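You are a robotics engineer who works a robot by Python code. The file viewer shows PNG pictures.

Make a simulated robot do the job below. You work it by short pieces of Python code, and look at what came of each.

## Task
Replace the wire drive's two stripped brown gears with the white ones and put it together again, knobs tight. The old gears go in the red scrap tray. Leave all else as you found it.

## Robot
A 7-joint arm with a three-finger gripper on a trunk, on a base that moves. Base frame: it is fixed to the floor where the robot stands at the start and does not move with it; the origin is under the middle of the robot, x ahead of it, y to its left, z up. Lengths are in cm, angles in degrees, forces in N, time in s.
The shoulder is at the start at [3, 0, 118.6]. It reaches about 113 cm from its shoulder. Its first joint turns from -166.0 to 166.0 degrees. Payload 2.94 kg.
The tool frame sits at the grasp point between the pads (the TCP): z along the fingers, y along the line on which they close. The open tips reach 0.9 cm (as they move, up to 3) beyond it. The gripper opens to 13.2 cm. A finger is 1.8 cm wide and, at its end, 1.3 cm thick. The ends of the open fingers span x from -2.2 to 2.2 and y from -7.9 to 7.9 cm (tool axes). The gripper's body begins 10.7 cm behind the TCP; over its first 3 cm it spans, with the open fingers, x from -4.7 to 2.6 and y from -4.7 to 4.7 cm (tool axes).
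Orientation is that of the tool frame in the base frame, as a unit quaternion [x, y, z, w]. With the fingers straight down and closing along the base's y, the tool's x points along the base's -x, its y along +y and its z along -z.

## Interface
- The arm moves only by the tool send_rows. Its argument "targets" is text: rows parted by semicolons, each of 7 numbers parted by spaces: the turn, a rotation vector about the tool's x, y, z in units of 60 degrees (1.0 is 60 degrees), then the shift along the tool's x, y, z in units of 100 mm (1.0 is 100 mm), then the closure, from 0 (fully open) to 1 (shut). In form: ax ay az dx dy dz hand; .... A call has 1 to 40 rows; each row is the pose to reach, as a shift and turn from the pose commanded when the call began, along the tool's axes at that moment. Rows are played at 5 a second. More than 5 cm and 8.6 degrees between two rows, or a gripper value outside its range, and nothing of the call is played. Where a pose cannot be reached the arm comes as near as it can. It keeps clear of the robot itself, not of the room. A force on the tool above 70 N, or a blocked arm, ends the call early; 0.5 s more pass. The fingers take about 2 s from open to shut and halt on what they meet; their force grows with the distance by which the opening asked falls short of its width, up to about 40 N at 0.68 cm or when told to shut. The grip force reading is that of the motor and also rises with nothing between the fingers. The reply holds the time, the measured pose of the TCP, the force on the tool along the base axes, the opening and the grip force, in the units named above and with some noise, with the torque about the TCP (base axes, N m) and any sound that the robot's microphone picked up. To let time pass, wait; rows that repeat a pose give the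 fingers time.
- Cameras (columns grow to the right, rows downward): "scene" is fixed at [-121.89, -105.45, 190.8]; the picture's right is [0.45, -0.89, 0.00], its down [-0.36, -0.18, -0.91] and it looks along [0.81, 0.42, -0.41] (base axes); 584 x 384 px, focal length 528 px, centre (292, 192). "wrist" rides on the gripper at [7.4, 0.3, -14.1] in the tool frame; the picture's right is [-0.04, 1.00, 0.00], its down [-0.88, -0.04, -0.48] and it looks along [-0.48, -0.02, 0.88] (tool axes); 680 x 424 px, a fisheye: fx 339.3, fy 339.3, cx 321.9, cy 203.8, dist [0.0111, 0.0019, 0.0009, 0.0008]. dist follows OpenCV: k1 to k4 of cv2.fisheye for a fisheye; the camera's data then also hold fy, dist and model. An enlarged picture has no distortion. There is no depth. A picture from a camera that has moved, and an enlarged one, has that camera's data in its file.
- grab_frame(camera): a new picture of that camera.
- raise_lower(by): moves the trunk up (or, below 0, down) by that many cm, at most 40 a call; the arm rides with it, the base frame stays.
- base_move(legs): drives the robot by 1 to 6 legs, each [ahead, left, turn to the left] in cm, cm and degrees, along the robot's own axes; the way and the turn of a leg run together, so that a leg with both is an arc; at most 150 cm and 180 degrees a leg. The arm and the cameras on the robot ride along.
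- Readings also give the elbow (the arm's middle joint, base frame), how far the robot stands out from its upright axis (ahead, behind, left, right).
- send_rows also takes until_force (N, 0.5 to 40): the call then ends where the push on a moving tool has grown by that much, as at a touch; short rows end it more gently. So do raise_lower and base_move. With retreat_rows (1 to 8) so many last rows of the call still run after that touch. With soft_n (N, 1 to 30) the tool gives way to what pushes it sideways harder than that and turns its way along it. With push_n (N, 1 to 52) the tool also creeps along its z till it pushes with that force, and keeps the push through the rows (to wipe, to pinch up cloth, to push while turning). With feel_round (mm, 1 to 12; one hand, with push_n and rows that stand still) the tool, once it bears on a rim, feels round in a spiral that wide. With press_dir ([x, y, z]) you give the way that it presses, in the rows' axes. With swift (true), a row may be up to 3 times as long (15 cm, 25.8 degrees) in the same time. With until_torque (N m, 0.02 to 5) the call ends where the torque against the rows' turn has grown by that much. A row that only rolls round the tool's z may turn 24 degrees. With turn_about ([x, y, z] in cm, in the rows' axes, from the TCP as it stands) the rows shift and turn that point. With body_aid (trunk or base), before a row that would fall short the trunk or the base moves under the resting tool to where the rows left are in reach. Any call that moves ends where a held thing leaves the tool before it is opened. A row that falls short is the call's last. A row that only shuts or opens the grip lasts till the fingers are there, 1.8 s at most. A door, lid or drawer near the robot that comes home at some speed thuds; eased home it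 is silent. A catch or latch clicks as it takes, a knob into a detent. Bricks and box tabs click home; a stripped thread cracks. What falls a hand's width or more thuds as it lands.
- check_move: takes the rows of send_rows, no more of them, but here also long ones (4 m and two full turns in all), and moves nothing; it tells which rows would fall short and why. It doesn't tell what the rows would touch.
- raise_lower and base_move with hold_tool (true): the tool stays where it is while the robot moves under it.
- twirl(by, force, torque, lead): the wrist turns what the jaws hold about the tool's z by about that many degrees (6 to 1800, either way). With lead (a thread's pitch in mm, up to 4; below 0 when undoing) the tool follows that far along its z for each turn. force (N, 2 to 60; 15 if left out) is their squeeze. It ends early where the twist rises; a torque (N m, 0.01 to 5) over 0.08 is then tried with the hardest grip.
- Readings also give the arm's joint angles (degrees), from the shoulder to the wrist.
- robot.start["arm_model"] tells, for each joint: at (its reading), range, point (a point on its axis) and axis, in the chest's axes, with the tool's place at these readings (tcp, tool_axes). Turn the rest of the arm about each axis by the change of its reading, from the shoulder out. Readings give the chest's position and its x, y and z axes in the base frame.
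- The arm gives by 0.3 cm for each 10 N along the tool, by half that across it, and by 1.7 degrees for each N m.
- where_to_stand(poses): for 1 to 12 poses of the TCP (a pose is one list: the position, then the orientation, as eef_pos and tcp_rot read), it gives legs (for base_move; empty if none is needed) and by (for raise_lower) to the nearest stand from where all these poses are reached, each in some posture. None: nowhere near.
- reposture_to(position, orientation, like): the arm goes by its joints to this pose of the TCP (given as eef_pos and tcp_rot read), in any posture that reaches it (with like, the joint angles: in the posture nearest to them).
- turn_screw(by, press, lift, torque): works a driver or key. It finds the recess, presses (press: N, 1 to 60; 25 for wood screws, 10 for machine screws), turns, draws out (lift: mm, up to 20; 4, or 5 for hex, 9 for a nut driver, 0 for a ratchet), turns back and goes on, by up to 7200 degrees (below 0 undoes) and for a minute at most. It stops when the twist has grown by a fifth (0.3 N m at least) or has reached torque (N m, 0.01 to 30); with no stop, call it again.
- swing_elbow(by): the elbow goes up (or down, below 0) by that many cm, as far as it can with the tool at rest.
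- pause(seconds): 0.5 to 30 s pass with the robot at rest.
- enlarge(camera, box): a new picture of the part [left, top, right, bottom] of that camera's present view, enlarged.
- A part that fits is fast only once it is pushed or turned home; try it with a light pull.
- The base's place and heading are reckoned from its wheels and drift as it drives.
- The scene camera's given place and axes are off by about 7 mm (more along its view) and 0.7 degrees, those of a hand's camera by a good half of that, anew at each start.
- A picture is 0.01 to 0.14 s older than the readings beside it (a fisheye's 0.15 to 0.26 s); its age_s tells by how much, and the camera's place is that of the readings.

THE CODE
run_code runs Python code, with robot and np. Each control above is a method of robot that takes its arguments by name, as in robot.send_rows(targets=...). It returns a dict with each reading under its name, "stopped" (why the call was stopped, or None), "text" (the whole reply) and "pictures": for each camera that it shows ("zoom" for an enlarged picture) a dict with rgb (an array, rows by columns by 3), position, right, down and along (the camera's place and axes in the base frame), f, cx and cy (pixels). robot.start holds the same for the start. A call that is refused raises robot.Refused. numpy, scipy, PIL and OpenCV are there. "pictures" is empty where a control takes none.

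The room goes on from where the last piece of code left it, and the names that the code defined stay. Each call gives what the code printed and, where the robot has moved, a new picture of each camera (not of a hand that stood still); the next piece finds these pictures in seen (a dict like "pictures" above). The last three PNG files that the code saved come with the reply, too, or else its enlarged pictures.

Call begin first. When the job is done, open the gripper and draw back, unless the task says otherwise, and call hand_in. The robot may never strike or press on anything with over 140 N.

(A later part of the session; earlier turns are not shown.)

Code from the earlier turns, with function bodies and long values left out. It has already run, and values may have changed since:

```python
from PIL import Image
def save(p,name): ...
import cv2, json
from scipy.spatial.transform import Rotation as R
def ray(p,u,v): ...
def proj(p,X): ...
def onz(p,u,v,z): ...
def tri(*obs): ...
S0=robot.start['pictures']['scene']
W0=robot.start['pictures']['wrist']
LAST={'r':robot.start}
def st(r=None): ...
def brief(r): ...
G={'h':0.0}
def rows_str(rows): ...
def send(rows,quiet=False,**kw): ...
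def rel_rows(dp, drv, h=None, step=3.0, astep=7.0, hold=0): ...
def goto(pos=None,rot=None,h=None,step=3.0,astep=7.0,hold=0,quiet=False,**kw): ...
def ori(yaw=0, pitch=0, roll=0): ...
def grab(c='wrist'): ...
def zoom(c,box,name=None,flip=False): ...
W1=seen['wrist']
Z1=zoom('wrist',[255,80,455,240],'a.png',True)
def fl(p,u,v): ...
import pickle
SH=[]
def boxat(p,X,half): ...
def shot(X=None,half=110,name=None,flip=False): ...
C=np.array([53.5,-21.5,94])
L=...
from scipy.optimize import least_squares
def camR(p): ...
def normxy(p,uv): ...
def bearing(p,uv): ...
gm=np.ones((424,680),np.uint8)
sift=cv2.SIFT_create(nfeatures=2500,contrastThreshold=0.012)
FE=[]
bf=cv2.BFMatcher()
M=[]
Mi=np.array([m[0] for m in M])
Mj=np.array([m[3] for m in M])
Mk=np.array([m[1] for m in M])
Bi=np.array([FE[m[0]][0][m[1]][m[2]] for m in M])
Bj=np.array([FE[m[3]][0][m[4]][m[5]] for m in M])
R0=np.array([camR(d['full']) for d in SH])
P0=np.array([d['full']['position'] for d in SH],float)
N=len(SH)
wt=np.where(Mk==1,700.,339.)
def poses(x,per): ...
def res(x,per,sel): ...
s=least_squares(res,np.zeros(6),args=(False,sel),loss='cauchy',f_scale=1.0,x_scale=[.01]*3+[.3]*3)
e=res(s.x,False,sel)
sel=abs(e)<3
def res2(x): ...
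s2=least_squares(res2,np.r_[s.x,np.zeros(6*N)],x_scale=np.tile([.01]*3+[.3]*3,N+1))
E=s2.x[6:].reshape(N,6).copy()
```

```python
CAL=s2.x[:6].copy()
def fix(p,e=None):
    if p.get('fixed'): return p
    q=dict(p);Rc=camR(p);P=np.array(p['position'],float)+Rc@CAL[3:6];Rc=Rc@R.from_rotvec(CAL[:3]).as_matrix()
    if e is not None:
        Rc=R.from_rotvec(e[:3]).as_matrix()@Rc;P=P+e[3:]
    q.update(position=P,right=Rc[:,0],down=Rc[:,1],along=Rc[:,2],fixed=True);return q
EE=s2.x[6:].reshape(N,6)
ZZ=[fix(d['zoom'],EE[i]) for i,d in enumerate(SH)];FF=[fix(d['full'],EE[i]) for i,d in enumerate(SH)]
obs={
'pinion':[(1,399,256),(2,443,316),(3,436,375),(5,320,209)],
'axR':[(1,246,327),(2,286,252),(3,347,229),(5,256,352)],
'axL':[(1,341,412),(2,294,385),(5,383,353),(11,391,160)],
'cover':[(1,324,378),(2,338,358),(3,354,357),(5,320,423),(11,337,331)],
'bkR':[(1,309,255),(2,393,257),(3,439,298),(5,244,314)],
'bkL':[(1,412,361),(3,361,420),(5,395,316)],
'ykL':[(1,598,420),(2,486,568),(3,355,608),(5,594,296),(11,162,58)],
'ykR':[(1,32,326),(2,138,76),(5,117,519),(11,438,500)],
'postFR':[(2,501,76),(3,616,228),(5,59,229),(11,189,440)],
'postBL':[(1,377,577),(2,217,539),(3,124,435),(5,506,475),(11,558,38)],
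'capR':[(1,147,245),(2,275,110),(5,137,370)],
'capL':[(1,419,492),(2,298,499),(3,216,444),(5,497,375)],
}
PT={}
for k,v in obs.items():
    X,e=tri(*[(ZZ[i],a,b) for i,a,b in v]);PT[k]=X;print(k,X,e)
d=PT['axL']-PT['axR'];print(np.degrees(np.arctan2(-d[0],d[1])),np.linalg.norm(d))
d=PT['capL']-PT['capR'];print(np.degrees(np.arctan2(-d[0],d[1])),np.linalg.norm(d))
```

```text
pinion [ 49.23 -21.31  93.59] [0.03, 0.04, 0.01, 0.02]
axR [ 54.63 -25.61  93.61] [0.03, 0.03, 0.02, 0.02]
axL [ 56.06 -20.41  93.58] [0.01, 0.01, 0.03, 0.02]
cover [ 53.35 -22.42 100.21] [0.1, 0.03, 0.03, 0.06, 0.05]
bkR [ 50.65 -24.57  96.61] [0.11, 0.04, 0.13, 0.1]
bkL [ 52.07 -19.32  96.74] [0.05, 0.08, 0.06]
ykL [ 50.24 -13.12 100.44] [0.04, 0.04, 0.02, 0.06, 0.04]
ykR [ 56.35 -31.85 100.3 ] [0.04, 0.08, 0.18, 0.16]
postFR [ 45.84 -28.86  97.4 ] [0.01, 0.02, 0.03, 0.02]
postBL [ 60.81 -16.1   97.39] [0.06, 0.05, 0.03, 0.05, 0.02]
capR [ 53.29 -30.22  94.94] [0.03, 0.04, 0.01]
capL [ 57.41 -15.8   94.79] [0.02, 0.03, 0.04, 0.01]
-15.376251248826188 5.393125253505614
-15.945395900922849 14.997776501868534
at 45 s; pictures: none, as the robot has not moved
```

```python
DC=np.array([53.32,-22.48]);DY=-15.6
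def D2B(u,v,z):
    a=np.radians(DY);return np.array([DC[0]+u*np.cos(a)-v*np.sin(a),DC[1]+u*np.sin(a)+v*np.cos(a),z])
def B2D(X):
    a=np.radians(DY);d=np.array(X[:2])-DC;return np.array([d[0]*np.cos(a)+d[1]*np.sin(a),-d[0]*np.sin(a)+d[1]*np.cos(a),X[2]])
for k in PT: print(k,B2D(PT[k]).round(2))
def grip(h,n=1,quiet=True):
    return send([[0,0,0,0,0,0,h]]*n,quiet=quiet)
goto([45,-42,112],ori(20),quiet=True)
ims=[];wims=[];GW=[]
for h in [0,0.3,0.5,0.6,0.7,0.8,0.9,1.0]:
    r=grip(h,2);r=robot.pause(seconds=0.5);LAST['r']=r
    u,v=proj(S0,np.array(r['eef_pos'])+[0,0,3])[0]
    z=zoom('scene',[u-36,v-24,u+36,v+24]);w=grab()
    GW.append((h,r['grip_width'],z,w,r))
    print(h,r['grip_width'],r['finger_force'],r['eef_pos'])
def tile(ims,nc,name,scale=1):
    ims=[np.asarray(i).astype(np.uint8) for i in ims]
    if scale!=1: ims=[cv2.resize(i,None,fx=scale,fy=scale,interpolation=cv2.INTER_AREA if scale<1 else cv2.INTER_CUBIC) for i in ims]
    h=max(i.shape[0] for i in ims);w=max(i.shape[1] for i in ims)
    nr=-(-len(ims)//nc);T=np.zeros((nr*h,nc*w,3),np.uint8)
    for k,i in enumerate(ims): T[(k//nc)*h:(k//nc)*h+i.shape[0],(k%nc)*w:(k%nc)*w+i.shape[1]]=i
    Image.fromarray(T).save(name)
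tile([g[2]['rgb'][:,90:500] for g in GW],4,'a.png',0.9);tile([g[3]['rgb'] for g in GW[2:]],2,'b.png')
```

```text
pinion [-4.25  0.03 93.59]
axR [ 2.1  -2.66 93.61]
axL [ 2.08  2.73 93.58]
cover [  0.01   0.07 100.21]
bkR [-2.01 -2.73 96.61]
bkL [-2.05  2.71 96.74]
ykL [ -5.48   8.19 100.44]
ykR [  5.44  -8.21 100.3 ]
postFR [-5.49 -8.16 97.4 ]
postBL [ 5.5   8.16 97.39]
capR [ 2.05 -7.46 94.94]
capL [ 2.14  7.53 94.79]
0 13.2 0.0 [44.76, -42.34, 111.84]
0.3 9.21 0.1 [44.76, -42.1, 111.89]
0.5 6.6 0.2 [44.67, -42.28, 111.89]
0.6 5.3 0.1 [44.76, -42.13, 111.86]
0.7 3.99 0.1 [44.82, -42.34, 111.72]
0.8 2.6 0.0 [45.0, -42.2, 111.88]
0.9 1.28 0.1 [44.88, -42.37, 111.89]
1.0 0.01 33.2 [44.86, -42.32, 111.9]
at 62 s; pictures: scene, wrist, a.png, b.png
```

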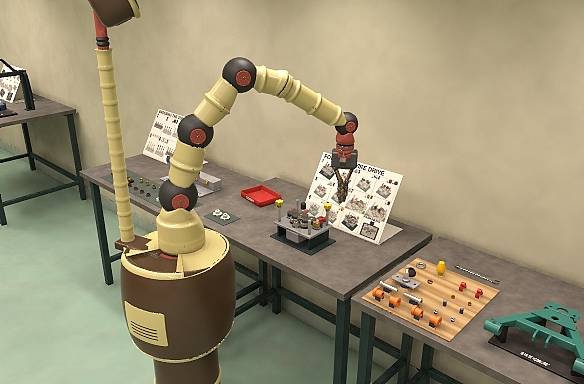

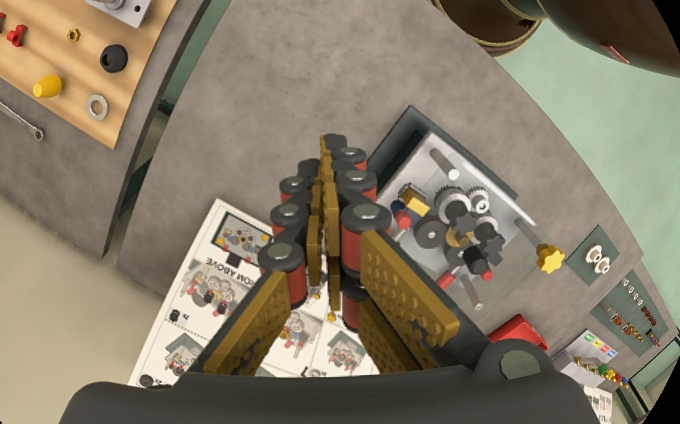

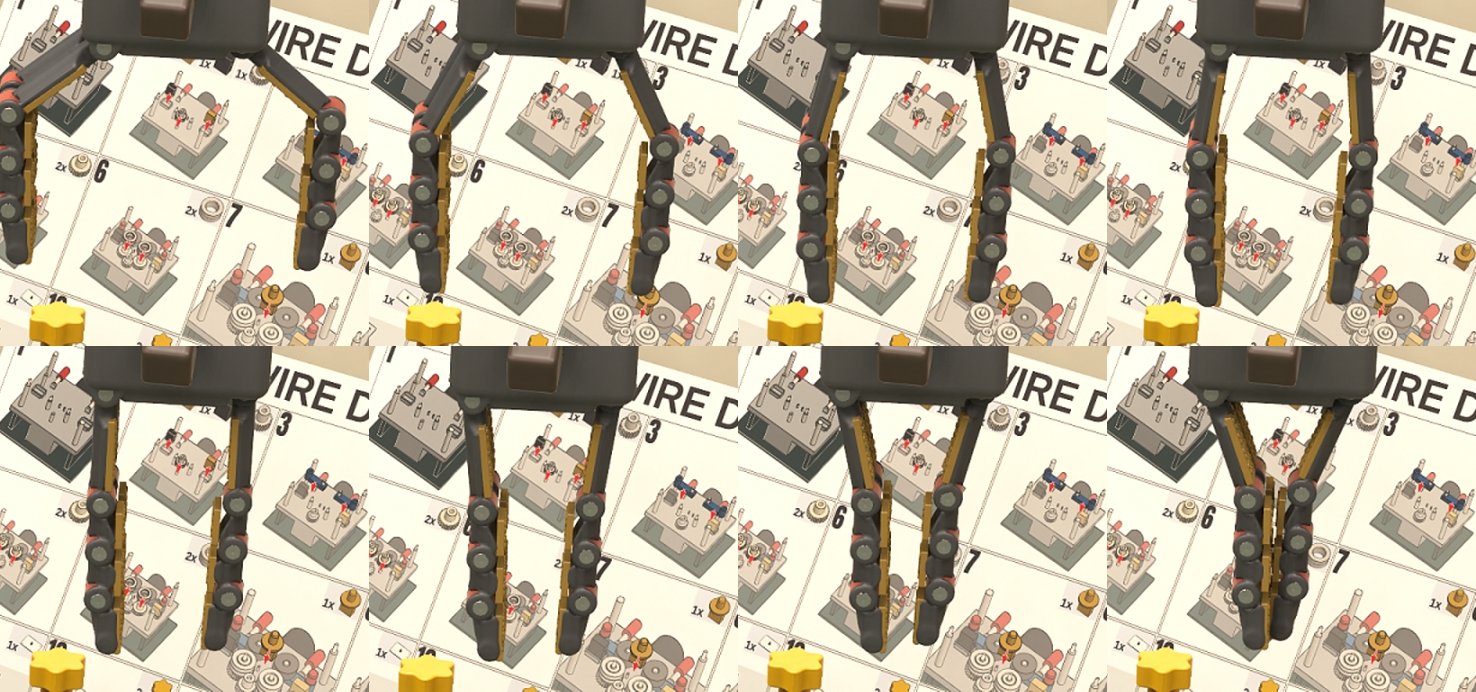

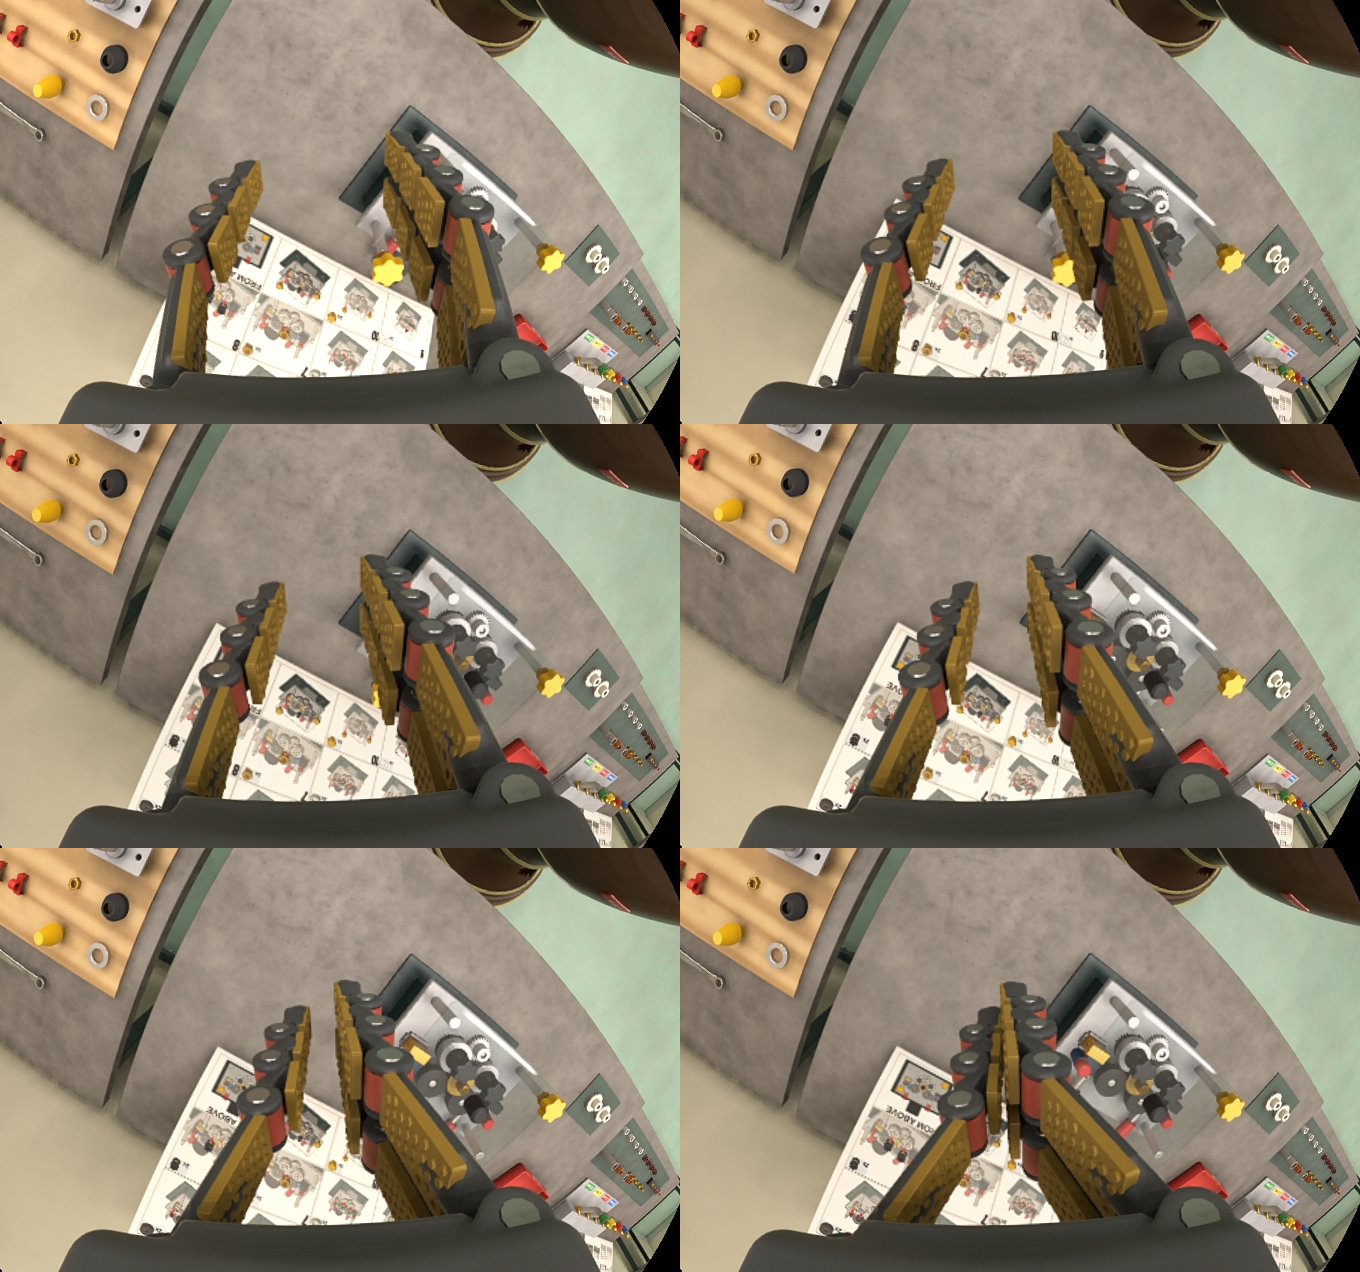

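```python
for h,w,z,p,r in GW:
    Rt=R.from_quat(r['tcp_rot'])
    print(h,p['position'],p['along'],r['eef_pos'],r['tcp_rot'],Rt.inv().apply(p['position']-np.array(r['eef_pos'])).round(2),r['joint angles'],r['chest position'])
g0=cv2.cvtColor(GW[2][3]['rgb'].astype(np.uint8),cv2.COLOR_RGB2GRAY).astype(np.float32)[0:200,0:170]
for g in GW:
    g1=cv2.cvtColor(g[3]['rgb'].astype(np.uint8),cv2.COLOR_RGB2GRAY).astype(np.float32)[0:200,0:170]
    print(np.round(cv2.phaseCorrelate(g0[:150].copy(),g1[:150].copy())[0],2))
for d in SH:
    Rt=R.from_quat(d['rot']);print(Rt.inv().apply(d['full']['position']-d['pos']).round(2),np.degrees((Rt.inv()*R.from_matrix(camR(d['full']))).as_rotvec()).round(2))
```

```text
0 [ 37.96 -44.52 125.87] [ 0.4519  0.1442 -0.8804] [44.76, -42.34, 111.84] [-0.173, 0.985, 0.001, -0.002] [  7.19   0.3  -14.  ] [45.5, 18.1, 12.2, 92.0, 0.1, 57.7, -65.5] [0.41, -0.24, 119.01]
0.3 [ 38.01 -44.47 125.89] [ 0.4509  0.1451 -0.8807] [44.76, -42.1, 111.89] [-0.173, 0.985, 0.001, -0.002] [  7.2    0.11 -13.97] [45.4, 18.2, 12.2, 91.9, 0.0, 57.8, -65.4] [0.41, -0.24, 119.01]
0.5 [ 37.94 -44.67 125.99] [ 0.4504  0.146  -0.8808] [44.67, -42.28, 111.89] [-0.174, 0.985, 0.002, -0.003] [  7.21   0.13 -14.06] [45.5, 18.3, 12.1, 91.8, 0.0, 57.9, -65.5] [0.41, -0.24, 119.01]
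0.6 [ 37.93 -44.5  125.93] [ 0.449   0.1477 -0.8812] [44.76, -42.13, 111.86] [-0.174, 0.985, 0.004, -0.003] [  7.29   0.24 -14.04] [45.4, 18.3, 12.1, 91.8, 0.0, 57.9, -65.4] [0.41, -0.24, 119.01]
0.7 [ 37.94 -44.65 125.87] [ 0.4472  0.1481 -0.8821] [44.82, -42.34, 111.72] [-0.174, 0.985, 0.004, -0.003] [  7.32   0.31 -14.11] [45.5, 18.4, 12.1, 91.7, 0.0, 58.1, -65.5] [0.41, -0.24, 119.01]
0.8 [ 37.98 -44.5  125.89] [ 0.4504  0.1429 -0.8813] [45.0, -42.2, 111.88] [-0.173, 0.985, 0.0, -0.002] [  7.44   0.24 -13.98] [45.3, 18.1, 12.2, 92.0, -0.1, 57.6, -65.2] [0.41, -0.24, 119.01]
0.9 [ 38.04 -44.61 125.97] [ 0.4496  0.1435 -0.8816] [44.88, -42.37, 111.89] [-0.173, 0.985, 0.0, -0.003] [  7.28   0.24 -14.04] [45.4, 18.2, 12.2, 91.9, -0.1, 57.7, -65.3] [0.41, -0.24, 119.01]
1.0 [ 37.74 -44.66 125.84] [ 0.4503  0.1455 -0.8809] [44.86, -42.32, 111.9] [-0.174, 0.985, 0.003, -0.001] [  7.5    0.33 -13.93] [45.5, 18.2, 12.2, 91.9, 0.1, 57.8, -65.5] [0.41, -0.24, 119.01]
[ 0.39 -0.27]
[-0.13 -0.39]
[0. 0.]
[-0.89  0.01]
[-0.81  0.39]
[ 0.75 -0.48]
[ 0.87 -0.1 ]
[-0.11 -0.39]
[  7.21   0.33 -14.08] [-22.04 -22.77  90.26]
[  7.21   0.25 -14.04] [-21.81 -22.83  90.28]
[  7.32   0.16 -14.07] [-21.75 -22.81  90.31]
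[  7.56   0.22 -14.05] [-21.94 -23.05  90.43]
[  7.36   0.08 -14.08] [-21.99 -22.81  90.34]
[  7.37   0.3  -14.21] [-21.97 -22.89  90.54]
[  7.25   0.3  -14.14] [-21.97 -22.89  90.4 ]
[  7.31   0.29 -14.13] [-22.02 -22.94  90.37]
[  7.45   0.51 -14.18] [-21.88 -22.94  90.4 ]
[  7.56   0.47 -14.14] [-21.89 -22.77  90.41]
[  7.5    0.31 -14.16] [-21.89 -22.97  90.26]
[  7.46   0.34 -14.03] [-21.98 -22.93  90.5 ]
[  7.21   0.38 -14.17] [-21.9  -22.94  90.5 ]
[  7.47   0.37 -14.04] [-21.96 -22.84  90.43]
[  7.26   0.19 -14.26] [-21.8  -22.74  90.43]
at 62 s; pictures: none, as the robot has not moved
```

```python
def gray(p): return cv2.cvtColor(np.asarray(p['rgb']).astype(np.uint8),cv2.COLOR_RGB2GRAY)
ref=GW[2][3]
pts=np.array([[47,86],[114,58],[97,106],[73,35],[37,133],[550,258],[595,255],[220,200],[478,200]],np.float32)
zs=[84,84,83,83,83,100,84,83,93]
X=np.array([onz(fix(ref),u,v,z) for (u,v),z in zip(pts,zs)])
def campose_from_tcp(r,p):
    Rt=R.from_quat(r['tcp_rot']);Rc=(Rt*R.from_rotvec(np.radians([-21.92,-22.88,90.39]))).as_matrix()
    q=dict(p);q.update(position=np.array(r['eef_pos'])+Rt.apply([7.37,0.3,-14.12]),right=Rc[:,0],down=Rc[:,1],along=Rc[:,2]);return q
idx=[0,1,2,3,4]
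for g in GW:
    p=g[3]
    q,s_,_=cv2.calcOpticalFlowPyrLK(gray(ref),gray(p),pts[:,None],None,winSize=(21,21))
    m=(q[:,0]-pts)
    a=proj(fix(p),X)-pts
    b=proj(fix(campose_from_tcp(g[4],p)),X)-pts
    print(g[0],'meas',m[idx].mean(0).round(2),m[6].round(2),'cam',a[idx].mean(0).round(2),a[6].round(2),'tcp',b[idx].mean(0).round(2),b[6].round(2))
```

```text
0 meas [ 0.14 -0.47] [-84.66 -67.82] cam [-0.34 -0.72] [0.66 0.34] tcp [0.24 1.14] [0.07 0.96]
0.3 meas [-12.6   -0.45] [0.18 0.01] cam [-0.92 -0.81] [0.26 0.05] tcp [-0.74  0.83] [-0.66  0.6 ]
0.5 meas [0. 0.] [0. 0.] cam [-0. -0.] [0. 0.] tcp [-0.5   1.61] [-1.32  1.56]
0.6 meas [-1.33  0.04] [-0.12  0.03] cam [-1.74  0.14] [-0.98  0.26] tcp [-2.46  1.11] [-2.32  0.48]
0.7 meas [-4.57  1.12] [-0.31  0.11] cam [-1.71  1.29] [-0.61  0.5 ] tcp [-1.95  1.11] [-1.26  0.82]
0.8 meas [ 0.58 -0.56] [1.22 0.89] cam [ 0.41 -1.12] [0.77 1.63] tcp [ 0.4  -0.71] [0.74 0.11]
0.9 meas [ 0.78 -0.2 ] [0.99 0.96] cam [ 0.64 -0.53] [0.87 0.53] tcp [1.24 0.62] [0.78 1.05]
1.0 meas [-1.   -0.31] [0.15 0.  ] cam [-0.51  1.4 ] [-0.03  1.46] tcp [-0.77 -0.26] [-1.17 -0.2 ]
at 62 s; pictures: none, as the robot has not moved
```

```python
def ortho(p,c,z,half=3.0,ppc=60,yaw=None,grid=True):
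    # top view about base point c, up = drive's u, left = drive's v
    a=np.radians(DY if yaw is None else yaw);n=int(2*half*ppc)
    s=(np.arange(n)-(n-1)/2)/ppc
    V,U=np.meshgrid(-s,-s)
    X=np.stack([c[0]+U*np.cos(a)-V*np.sin(a),c[1]+U*np.sin(a)+V*np.cos(a),np.full_like(U,z)],-1).reshape(-1,3)
    uv=proj(p,X).reshape(n,n,2).astype(np.float32)
    im=cv2.remap(np.asarray(p['rgb']).astype(np.uint8),uv[...,0],uv[...,1],cv2.INTER_CUBIC)
    if grid:
        for k in range(-int(half),int(half)+1):
            for l in range(-int(half),int(half)+1):
                x=int(round((n-1)/2+k*ppc));y=int(round((n-1)/2+l*ppc))
                cv2.drawMarker(im,(x,y),(255,0,255) if (k or l) else (0,255,255),cv2.MARKER_CROSS,7 if (k or l) else 15,1)
    return im
def side(p,c,z0,z1,half=3.0,ppc=60):
    # view on the vertical plane through c that faces the camera
    d=np.array(c[:2])-np.array(p['position'][:2]);d/=np.linalg.norm(d);t=np.array([d[1],-d[0]])
    s=(np.arange(int(2*half*ppc))-half*ppc)/ppc;zz=z1-np.arange(int((z1-z0)*ppc))/ppc
    Sg,Zg=np.meshgrid(s,zz)
    X=np.stack([c[0]+Sg*t[0],c[1]+Sg*t[1],Zg],-1)
    uv=proj(p,X.reshape(-1,3)).reshape(*Sg.shape,2).astype(np.float32)
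    im=cv2.remap(np.asarray(p['rgb']).astype(np.uint8),uv[...,0],uv[...,1],cv2.INTER_CUBIC)
    for z in range(int(np.ceil(z0)),int(z1)+1):
        y=int(round((z1-z)*ppc));cv2.putText(im,str(z),(2,y-2),0,0.4,(255,0,255),1)
        for k in range(-int(half),int(half)+1): cv2.drawMarker(im,(int((k+half)*ppc),y),(255,0,255),cv2.MARKER_CROSS,7,1)
    return im
tile([ortho(ZZ[i],D2B(-5.5,8.17,0),100.4,2.5) for i in (0,1,2,3,5,7,12,13)]+[ortho(ZZ[i],D2B(5.5,-8.17,0),100.4,2.5) for i in (0,2,5,6,7,8,9,11)],4,'a.png')
tile([ortho(ZZ[i],D2B(0,0,0),93.5,7,45) for i in (0,6,7,9)],2,'b.png')
```

```text
at 62 s; pictures: a.png, b.png
```

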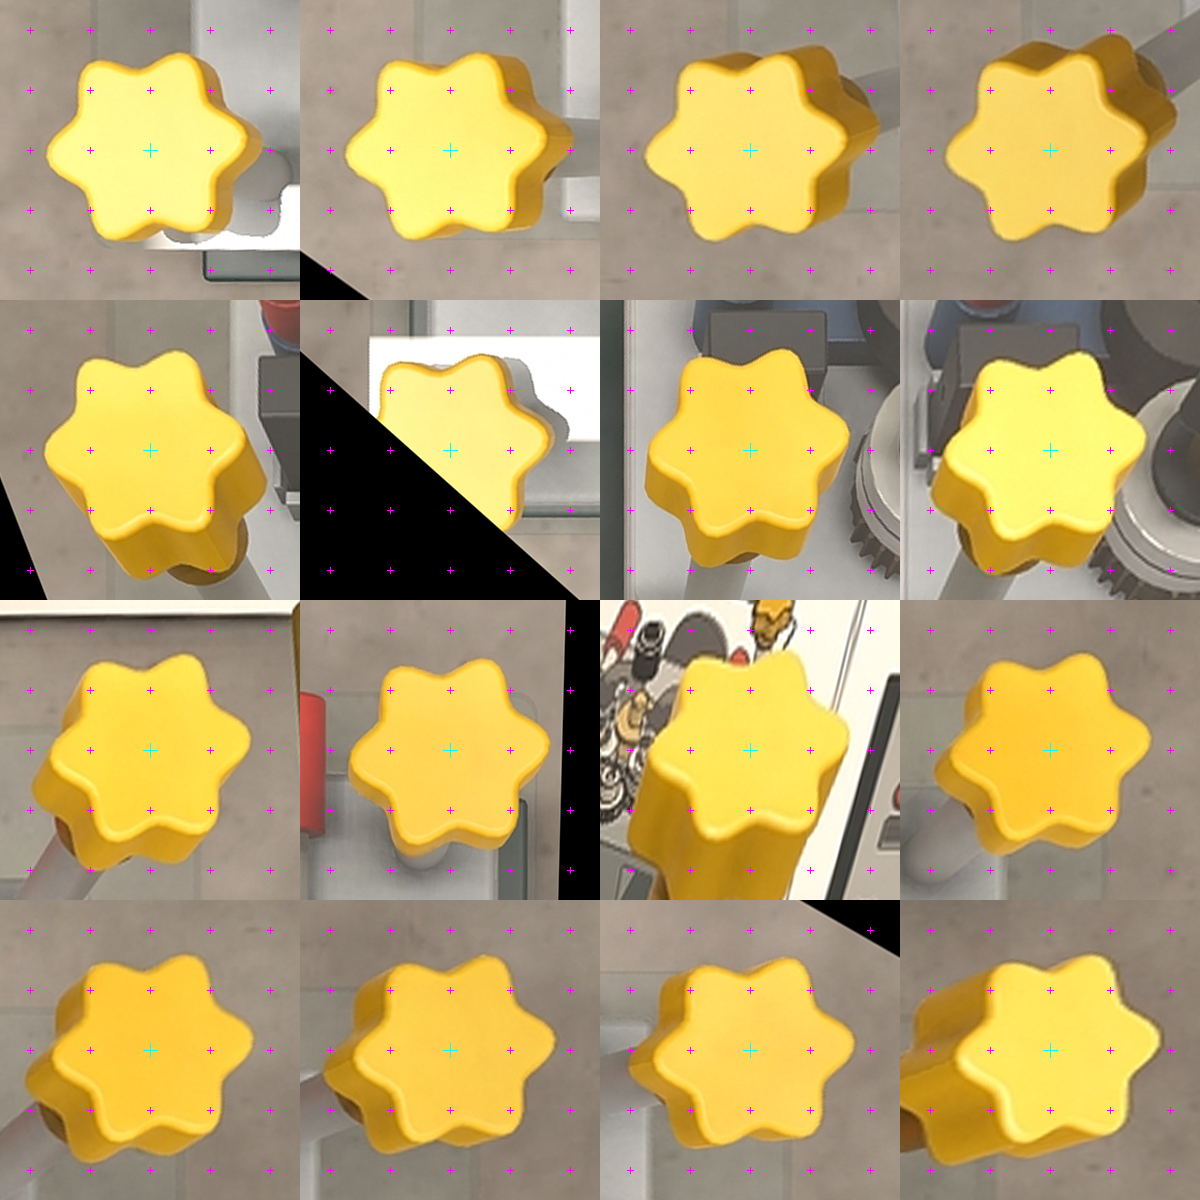

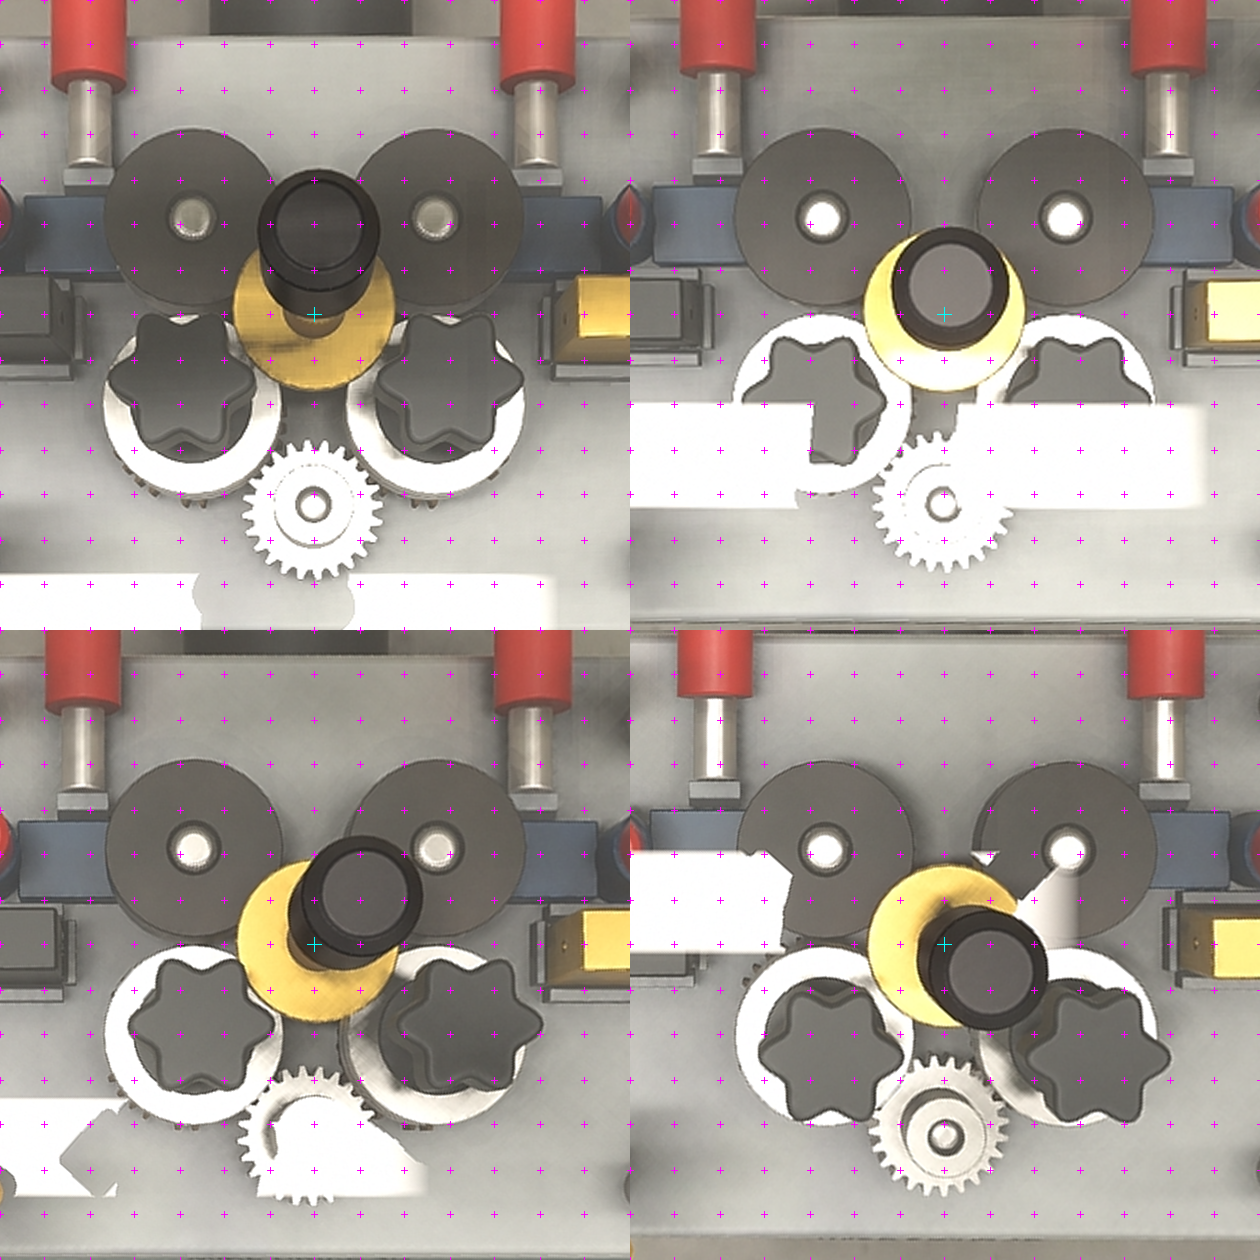

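```python
Rs,Ps=poses(s2.x,True)
e=res(s2.x,True,np.ones(len(M),bool))
XX=[]
for k in np.where(abs(e)<0.5)[0]:
    di=Rs[Mi[k]]@Bi[k];dj=Rs[Mj[k]]@Bj[k];n=np.cross(di,dj)
    if np.linalg.norm(n)<0.2: continue
    t=Ps[Mj[k]]-Ps[Mi[k]];s_=np.cross(t,dj)@n/(n@n);XX.append(Ps[Mi[k]]+s_*di)
XX=np.array(XX);print(len(XX))
hh,ed=np.histogram(XX[:,2],np.arange(80,86,0.1));print([(round(a,1),int(b)) for a,b in zip(ed,hh) if b>3])
ims=[]
for p in (fix(W1),FF[14]):
    im=ortho(p,[52,-15,0],82.5,45,8,yaw=0,grid=False)
    for x in range(10,100,10):
        for y in range(-50,31,10):
            a,b=int(360-(y+15)*8),int(360-(x-52)*8);cv2.drawMarker(im,(a,b),(255,0,255),0,7,1)
            if y==-50: cv2.putText(im,str(x),(a+8,b),0,0.45,(255,255,0),1)
            if x==20: cv2.putText(im,str(y),(a,b+18),0,0.45,(255,255,0),1)
    ims.append(im)
tile(ims,2,'a.png')
tile([side(ZZ[5],D2B(-5.48,8.2,0),90,102,3,50),side(fix(Z1),D2B(5.5,-8.2,0),90,102,3,50),side(ZZ[5],D2B(-2,2.7,0),90,102,3,50),side(ZZ[5],D2B(0,0,0),90,102,3,50)],4,'b.png')
```

```text
5868
[(np.float64(83.1), 7), (np.float64(83.2), 6), (np.float64(83.3), 12), (np.float64(83.4), 12), (np.float64(83.5), 19), (np.float64(83.6), 27), (np.float64(83.7), 106), (np.float64(83.8), 84), (np.float64(83.9), 37), (np.float64(84.0), 32), (np.float64(84.1), 18), (np.float64(84.2), 17), (np.float64(84.3), 11), (np.float64(84.4), 15), (np.float64(84.5), 10), (np.float64(84.6), 17), (np.float64(84.7), 7), (np.float64(84.8), 5), (np.float64(84.9), 4), (np.float64(85.0), 11), (np.float64(85.1), 10), (np.float64(85.2), 15), (np.float64(85.3), 15), (np.float64(85.4), 19), (np.float64(85.5), 20), (np.float64(85.6), 28), (np.float64(85.7), 10), (np.float64(85.8), 14)]
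at 62 s; pictures: a.png, b.png
```

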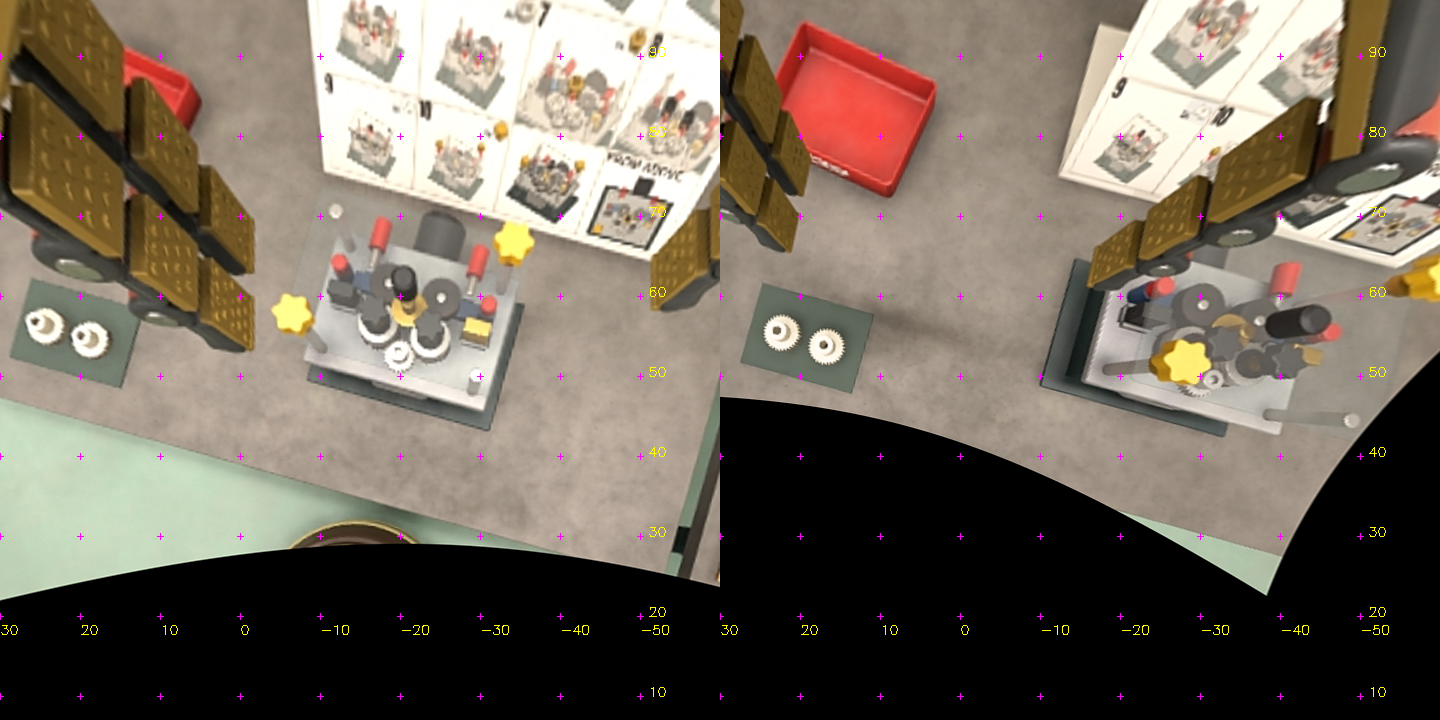

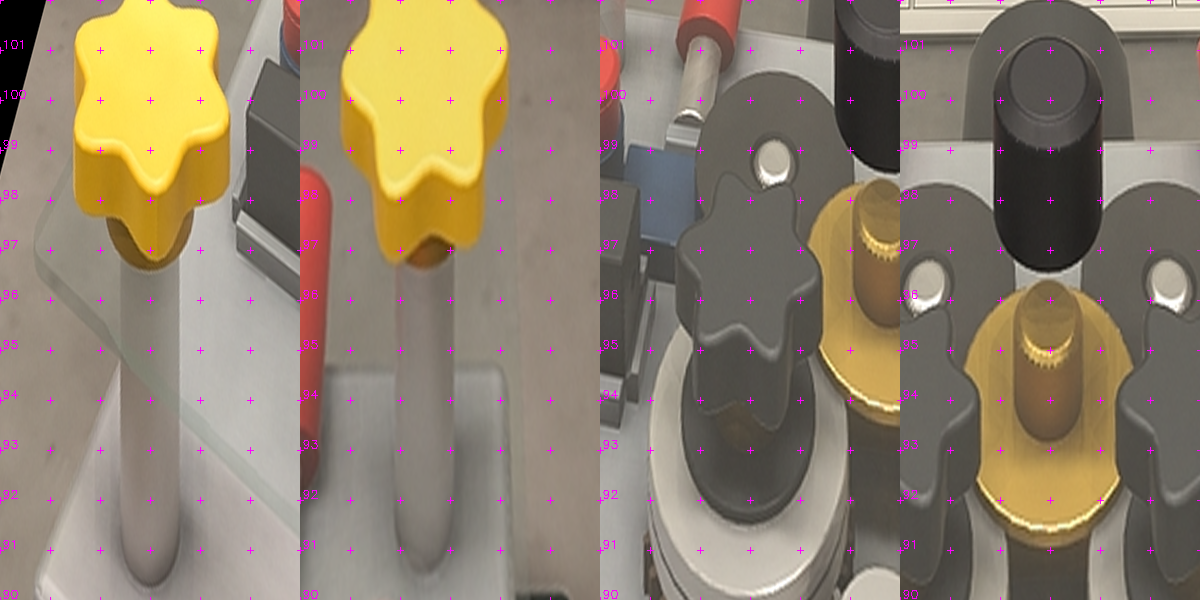

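```python
CM={'p':st()[0],'R':st()[1]}
def sync(r,gain=1.0):
    LAST['r']=r;p,Rm=st(r)
    CM['p']=CM['p']+gain*(p-CM['p']);CM['R']=CM['R']*R.from_rotvec(gain*(CM['R'].inv()*Rm).as_rotvec())
def yawof(Rm):
    x=Rm.apply([-1,0,0]);return np.degrees(np.arctan2(x[1],x[0]))
def brief(r):
    p,Rm=st(r);z=Rm.apply([0,0,1])
    print('t%.0f'%r['time_s'],'pos',r['eef_pos'],'D',B2D(p)[:2].round(2),'yaw %.1f'%yawof(Rm),'tilt',np.degrees(z[:2]).round(1),'F',r['force'],'T',r['torque'],'w',r['grip_width'],'ff',r['finger_force'],'j7',r['joint angles'][6],'stop:',r['stopped'])
    for l in r['text'].split('\n'):
        k=l.split(':')[0]
        if k not in ('time_s','eef_pos','tcp_rot','force','torque','grip_width','finger_force','joint angles','elbow','trunk travel left (down, up)','robot x, y, heading','stands out','chest position','chest axes',"joints allow a turn about the tool's z of"): print('   >',l)
def send(rows,quiet=False,gain=0.3,**kw):
    r=robot.send_rows(targets=rows_str(rows),**kw); LAST['r']=r; G['h']=rows[-1][6]
    l=np.array(rows[-1])
    CM['p']=CM['p']+CM['R'].apply(l[3:6]*10);CM['R']=CM['R']*R.from_rotvec(np.radians(l[:3]*60))
    if r['stopped'] or any(k in kw for k in ('push_n','soft_n')): sync(r,1.0)
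    elif np.linalg.norm(r['force'])<2.5:
        far=np.linalg.norm(st(r)[0]-CM['p'])>0.6
        sync(r,1.0 if far else gain)
    if not quiet or r['stopped']: brief(r)
    return r
def goto(pos=None,rot=None,h=None,step=3.0,astep=7.0,hold=0,quiet=False,**kw):
    p,Rm=CM['p'],CM['R']
    pos=p if pos is None else np.array(pos,float)
    rot=Rm if rot is None else rot
    dp=Rm.inv().apply(pos-p); drv=np.degrees((Rm.inv()*rot).as_rotvec())
    rows=rel_rows(dp,drv,h,step,astep,hold)
    assert len(rows)<=40,len(rows)
    return send(rows,quiet=quiet,**kw)
def gz(z,**kw): return goto([CM['p'][0],CM['p'][1],z],**kw)
def H(w): return float(np.clip(1-w/13.2,0,1))
def grip(w,n=2,quiet=True):
    return send([[0,0,0,0,0,0,H(w)]]*n,quiet=quiet)
def wait(s=0.5,quiet=False):
    r=robot.pause(seconds=s);LAST['r']=r
    if not quiet: brief(r)
    return r
goto([42,-44,100],ori(DY),h=H(3))
goto([42,-44,88.5],ori(DY))
for w in (3.0,1.5,4.2):
    grip(w)
    r=gz(86,step=0.15,until_force=3)
    wait()
    gz(87.6,quiet=True)
```

```text
t64 pos [41.99, -44.08, 100.1] D [ -5.1  -23.85] yaw -15.5 tilt [-0.  -0.1] F [-0.3, 0.0, 0.0] T [-0.01, 0.0, 0.01] w 3.02 ff 0.1 j7 -33.0 stop: None
t65 pos [42.11, -43.81, 88.63] D [ -5.06 -23.56] yaw -15.5 tilt [0. 0.] F [0.3, 0.6, -0.1] T [0.04, -0.03, -0.05] w 3.02 ff 0.1 j7 -32.8 stop: None
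t68 pos [42.06, -43.92, 86.99] D [ -5.08 -23.68] yaw -15.5 tilt [0. 0.] F [0.2, -0.2, 0.2] T [0.01, 0.02, -0.02] w 3.02 ff 0.0 j7 -32.9 stop: stopped in row 13: the force on the tool changed by as much as was asked; the commanded pose now lies on the row's line, as far along as the tool got
   > stopped in row 13: the force on the tool changed by as much as was asked; the commanded pose now lies on the row's line, as far along as the tool got
t69 pos [41.94, -44.04, 86.9] D [ -5.16 -23.83] yaw -15.5 tilt [0. 0.] F [-0.2, 0.0, -0.3] T [0.0, 0.0, -0.01] w 3.02 ff 0.0 j7 -32.9 stop: None
   > mean force: [0.1, 0.18, 0.11]
t73 pos [42.13, -43.88, 86.77] D [ -5.02 -23.62] yaw -15.5 tilt [-0.1  0. ] F [0.3, 1.3, 0.7] T [0.01, -0.02, 0.02] w 1.47 ff 0.0 j7 -32.9 stop: stopped in row 7: the force on the tool changed by as much as was asked; the commanded pose now lies on the row's line, as far along as the tool got
   > stopped in row 7: the force on the tool changed by as much as was asked; the commanded pose now lies on the row's line, as far along as the tool got
t74 pos [42.11, -43.87, 86.78] D [ -5.04 -23.62] yaw -15.5 tilt [-0.1  0. ] F [-0.2, -0.2, -0.2] T [-0.04, -0.03, -0.02] w 1.47 ff 0.0 j7 -32.9 stop: None
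   > mean force: [-0.24, 0.18, -0.25]
t77 pos [42.1, -43.96, 87.0] D [ -5.03 -23.71] yaw -15.5 tilt [-0.2  0.1] F [0.2, 0.2, 0.2] T [-0.04, -0.09, -0.02] w 4.19 ff 0.1 j7 -32.9 stop: stopped in row 6: the force on the tool changed by as much as was asked; the commanded pose now lies on the row's line, as far along as the tool got
   > stopped in row 6: the force on the tool changed by as much as was asked; the commanded pose now lies on the row's line, as far along as the tool got
t78 pos [42.02, -43.83, 86.93] D [ -5.14 -23.6 ] yaw -15.5 tilt [-0.2  0.1] F [1.0, 1.2, -1.0] T [0.0, 0.02, 0.0] w 4.19 ff 0.1 j7 -32.8 stop: None
   > mean force: [0.15, -0.15, 0.07]
at 79 s; pictures: scene, wrist
```

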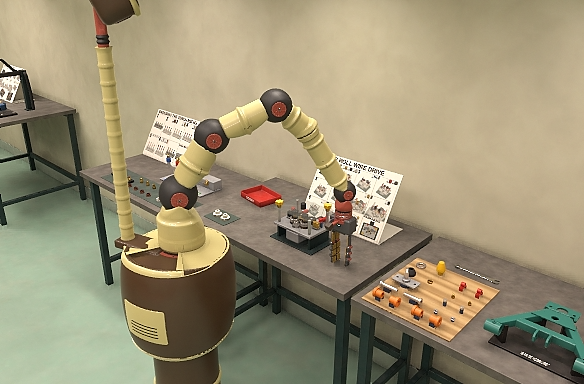

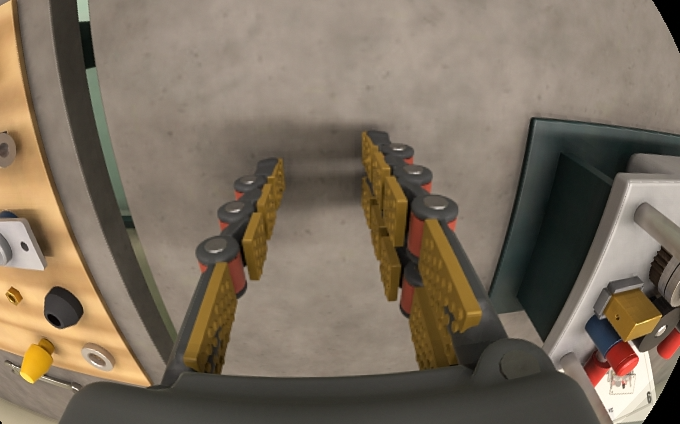

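```python
def meanF(r):
    for l in r['text'].split('\n'):
        if l.startswith('mean force'):
            return np.array(json.loads(l[l.index('['):l.index(']')+1]))
    return np.array(r['force'])
grip(3.0)
gz(87.1,quiet=True)
for k in range(7):
    r=send([[0,0,0,0,0,0.008,G['h']]]*4,quiet=True)
    print(CM['p'][2].round(2),r['eef_pos'][2],meanF(r),r['torque'])
    if meanF(r)[2]>7: break
gz(90,quiet=True)
# camera in the tool frame, calibrated
RC0=R.from_rotvec(np.radians([-21.92,-22.88,90.39])).as_matrix()
off=np.mean([R.from_quat(d['rot']).inv().apply(d['full']['position']-d['pos']) for d in SH]+[R.from_quat(g[4]['tcp_rot']).inv().apply(g[3]['position']-np.array(g[4]['eef_pos'])) for g in GW],0);print(off)
PC0=np.array([7.38,0.29,-14.1])
def intool(p):
    q=dict(p);q.pop('fixed',None);q.update(position=PC0,right=RC0[:,0],down=RC0[:,1],along=RC0[:,2]);return fix(q)
z=zoom('wrist',[245,100,405,260]);zt=intool(z);im=np.asarray(z['rgb']).astype(np.uint8).copy()
w=3.02
def poly(im,p,X,col=(255,0,255),closed=True):
    uv=proj(p,X);cv2.polylines(im,[(uv*16).astype(np.int32)],closed,col,1,cv2.LINE_AA,4)
for x0,x1,y in ((-.9,.9,-w/2),(.4,2.2,w/2),(-2.2,-.4,w/2)):
    poly(im,zt,[[x0,y,3],[x1,y,3],[x1,y,0.5],[x0,y,0.5]])
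Image.fromarray(im).save('a.png');print(zt['position'])
```

```text
86.99 86.97 [-0.32  0.27  0.92] [0.01, 0.02, -0.01]
86.91 86.97 [ 1.27 -0.38  2.35] [0.06, -0.03, -0.02]
86.83 87.01 [-0.85 -0.61  4.89] [0.1, 0.0, -0.01]
86.75 87.01 [-0.94 -0.38  4.72] [0.09, 0.02, 0.01]
86.67 87.01 [-1.38  0.44  7.33] [0.1, 0.01, 0.01]
[  7.34531094   0.27809869 -14.08381558]
[  7.14203376   0.15289644 -13.67603166]
at 86 s; pictures: scene, wrist, a.png
```

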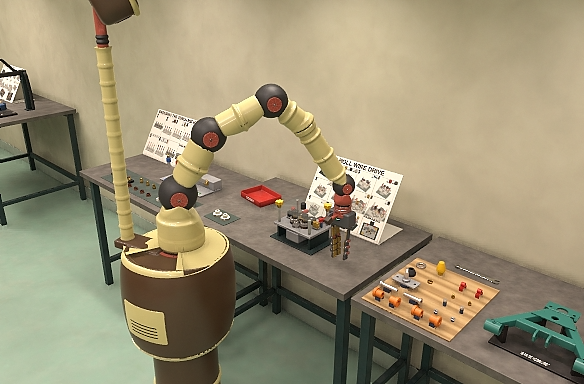

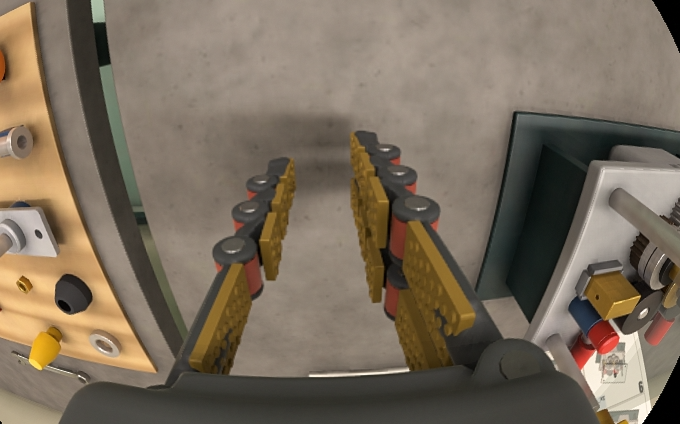

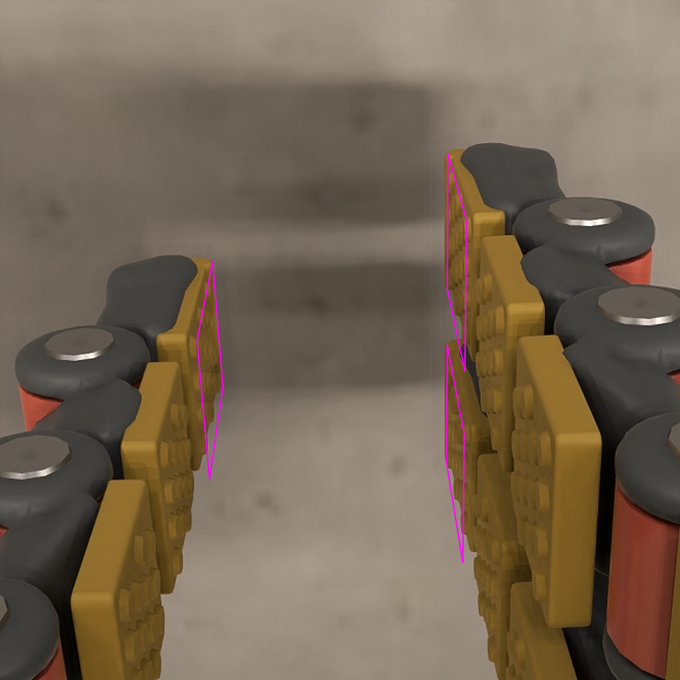

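```python
TIP=3.25
def tortho(zt,d,half=2.5,ppc=100,circ=(),c=(0,0)):
    # view in the tool frame on the plane z=d; up = -x(tool), left = +y(tool): as seen from above with the camera at the bottom
    n=int(2*half*ppc);s=(np.arange(n)-(n-1)/2)/ppc
    Yg,Xg=np.meshgrid(-s+c[1],s+c[0])
    X=np.stack([Xg,Yg,np.full_like(Xg,d)],-1).reshape(-1,3)
    uv=proj(zt,X).reshape(n,n,2).astype(np.float32)
    im=cv2.remap(np.asarray(zt['rgb']).astype(np.uint8),uv[...,0],uv[...,1],cv2.INTER_CUBIC)
    m=(n-1)/2
    for k in range(-int(half),int(half)+1):
        for l in range(-int(half),int(half)+1):
            cv2.drawMarker(im,(int(round(m+k*ppc)),int(round(m+l*ppc))),(255,0,255) if (k or l) else (0,255,255),cv2.MARKER_CROSS,7 if (k or l) else 15,1)
    for rr in circ:
        for a in range(0,360,6): cv2.ellipse(im,(int(m*16),int(m*16)),(int(rr*ppc*16),)*2,0,a,a+2,(0,255,255),1,cv2.LINE_AA,4)
    return im
def tzoom(d,half=55,c=(0,0)):
    pt=intool(W0);u,v=proj(pt,[c[0],c[1],d])[0]
    z=zoom('wrist',[u-half,max(0,v-half),u+half,max(0,v-half)+2*half]);return intool(z),z
def look(zs,name='a.png',half=2.5,circ=(),bh=60):
    r=wait(0.5,True)
    if np.linalg.norm(meanF(r))<2: sync(r,0.3)
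    zs=np.atleast_1d(zs);ds=CM['p'][2]-zs
    zt,z=tzoom(np.mean(ds),bh)
    tile([tortho(zt,d,half,int(250/half),circ) for d in ds]+[cv2.resize(np.asarray(z['rgb']).astype(np.uint8)[::-1,::-1],(500,500),interpolation=cv2.INTER_AREA)],3,name)
    return zt,z
YL=D2B(-5.48,8.2,100.4);YR=D2B(5.49,-8.2,100.4)
gz(108,quiet=True)
goto([YL[0],YL[1],108],ori(DY+4.5-30),h=H(4.6),quiet=True)
gz(104.3)
zt,z=look(100.4,circ=(1.67,))
```

```text
t91 pos [50.32, -13.06, 104.4] D [-5.42  8.27] yaw -41.1 tilt [-0.1  0.3] F [-0.8, 0.3, 0.3] T [0.01, -0.02, 0.04] w 4.59 ff 0.1 j7 24.9 stop: None
at 92 s; pictures: scene, wrist, a.png
```

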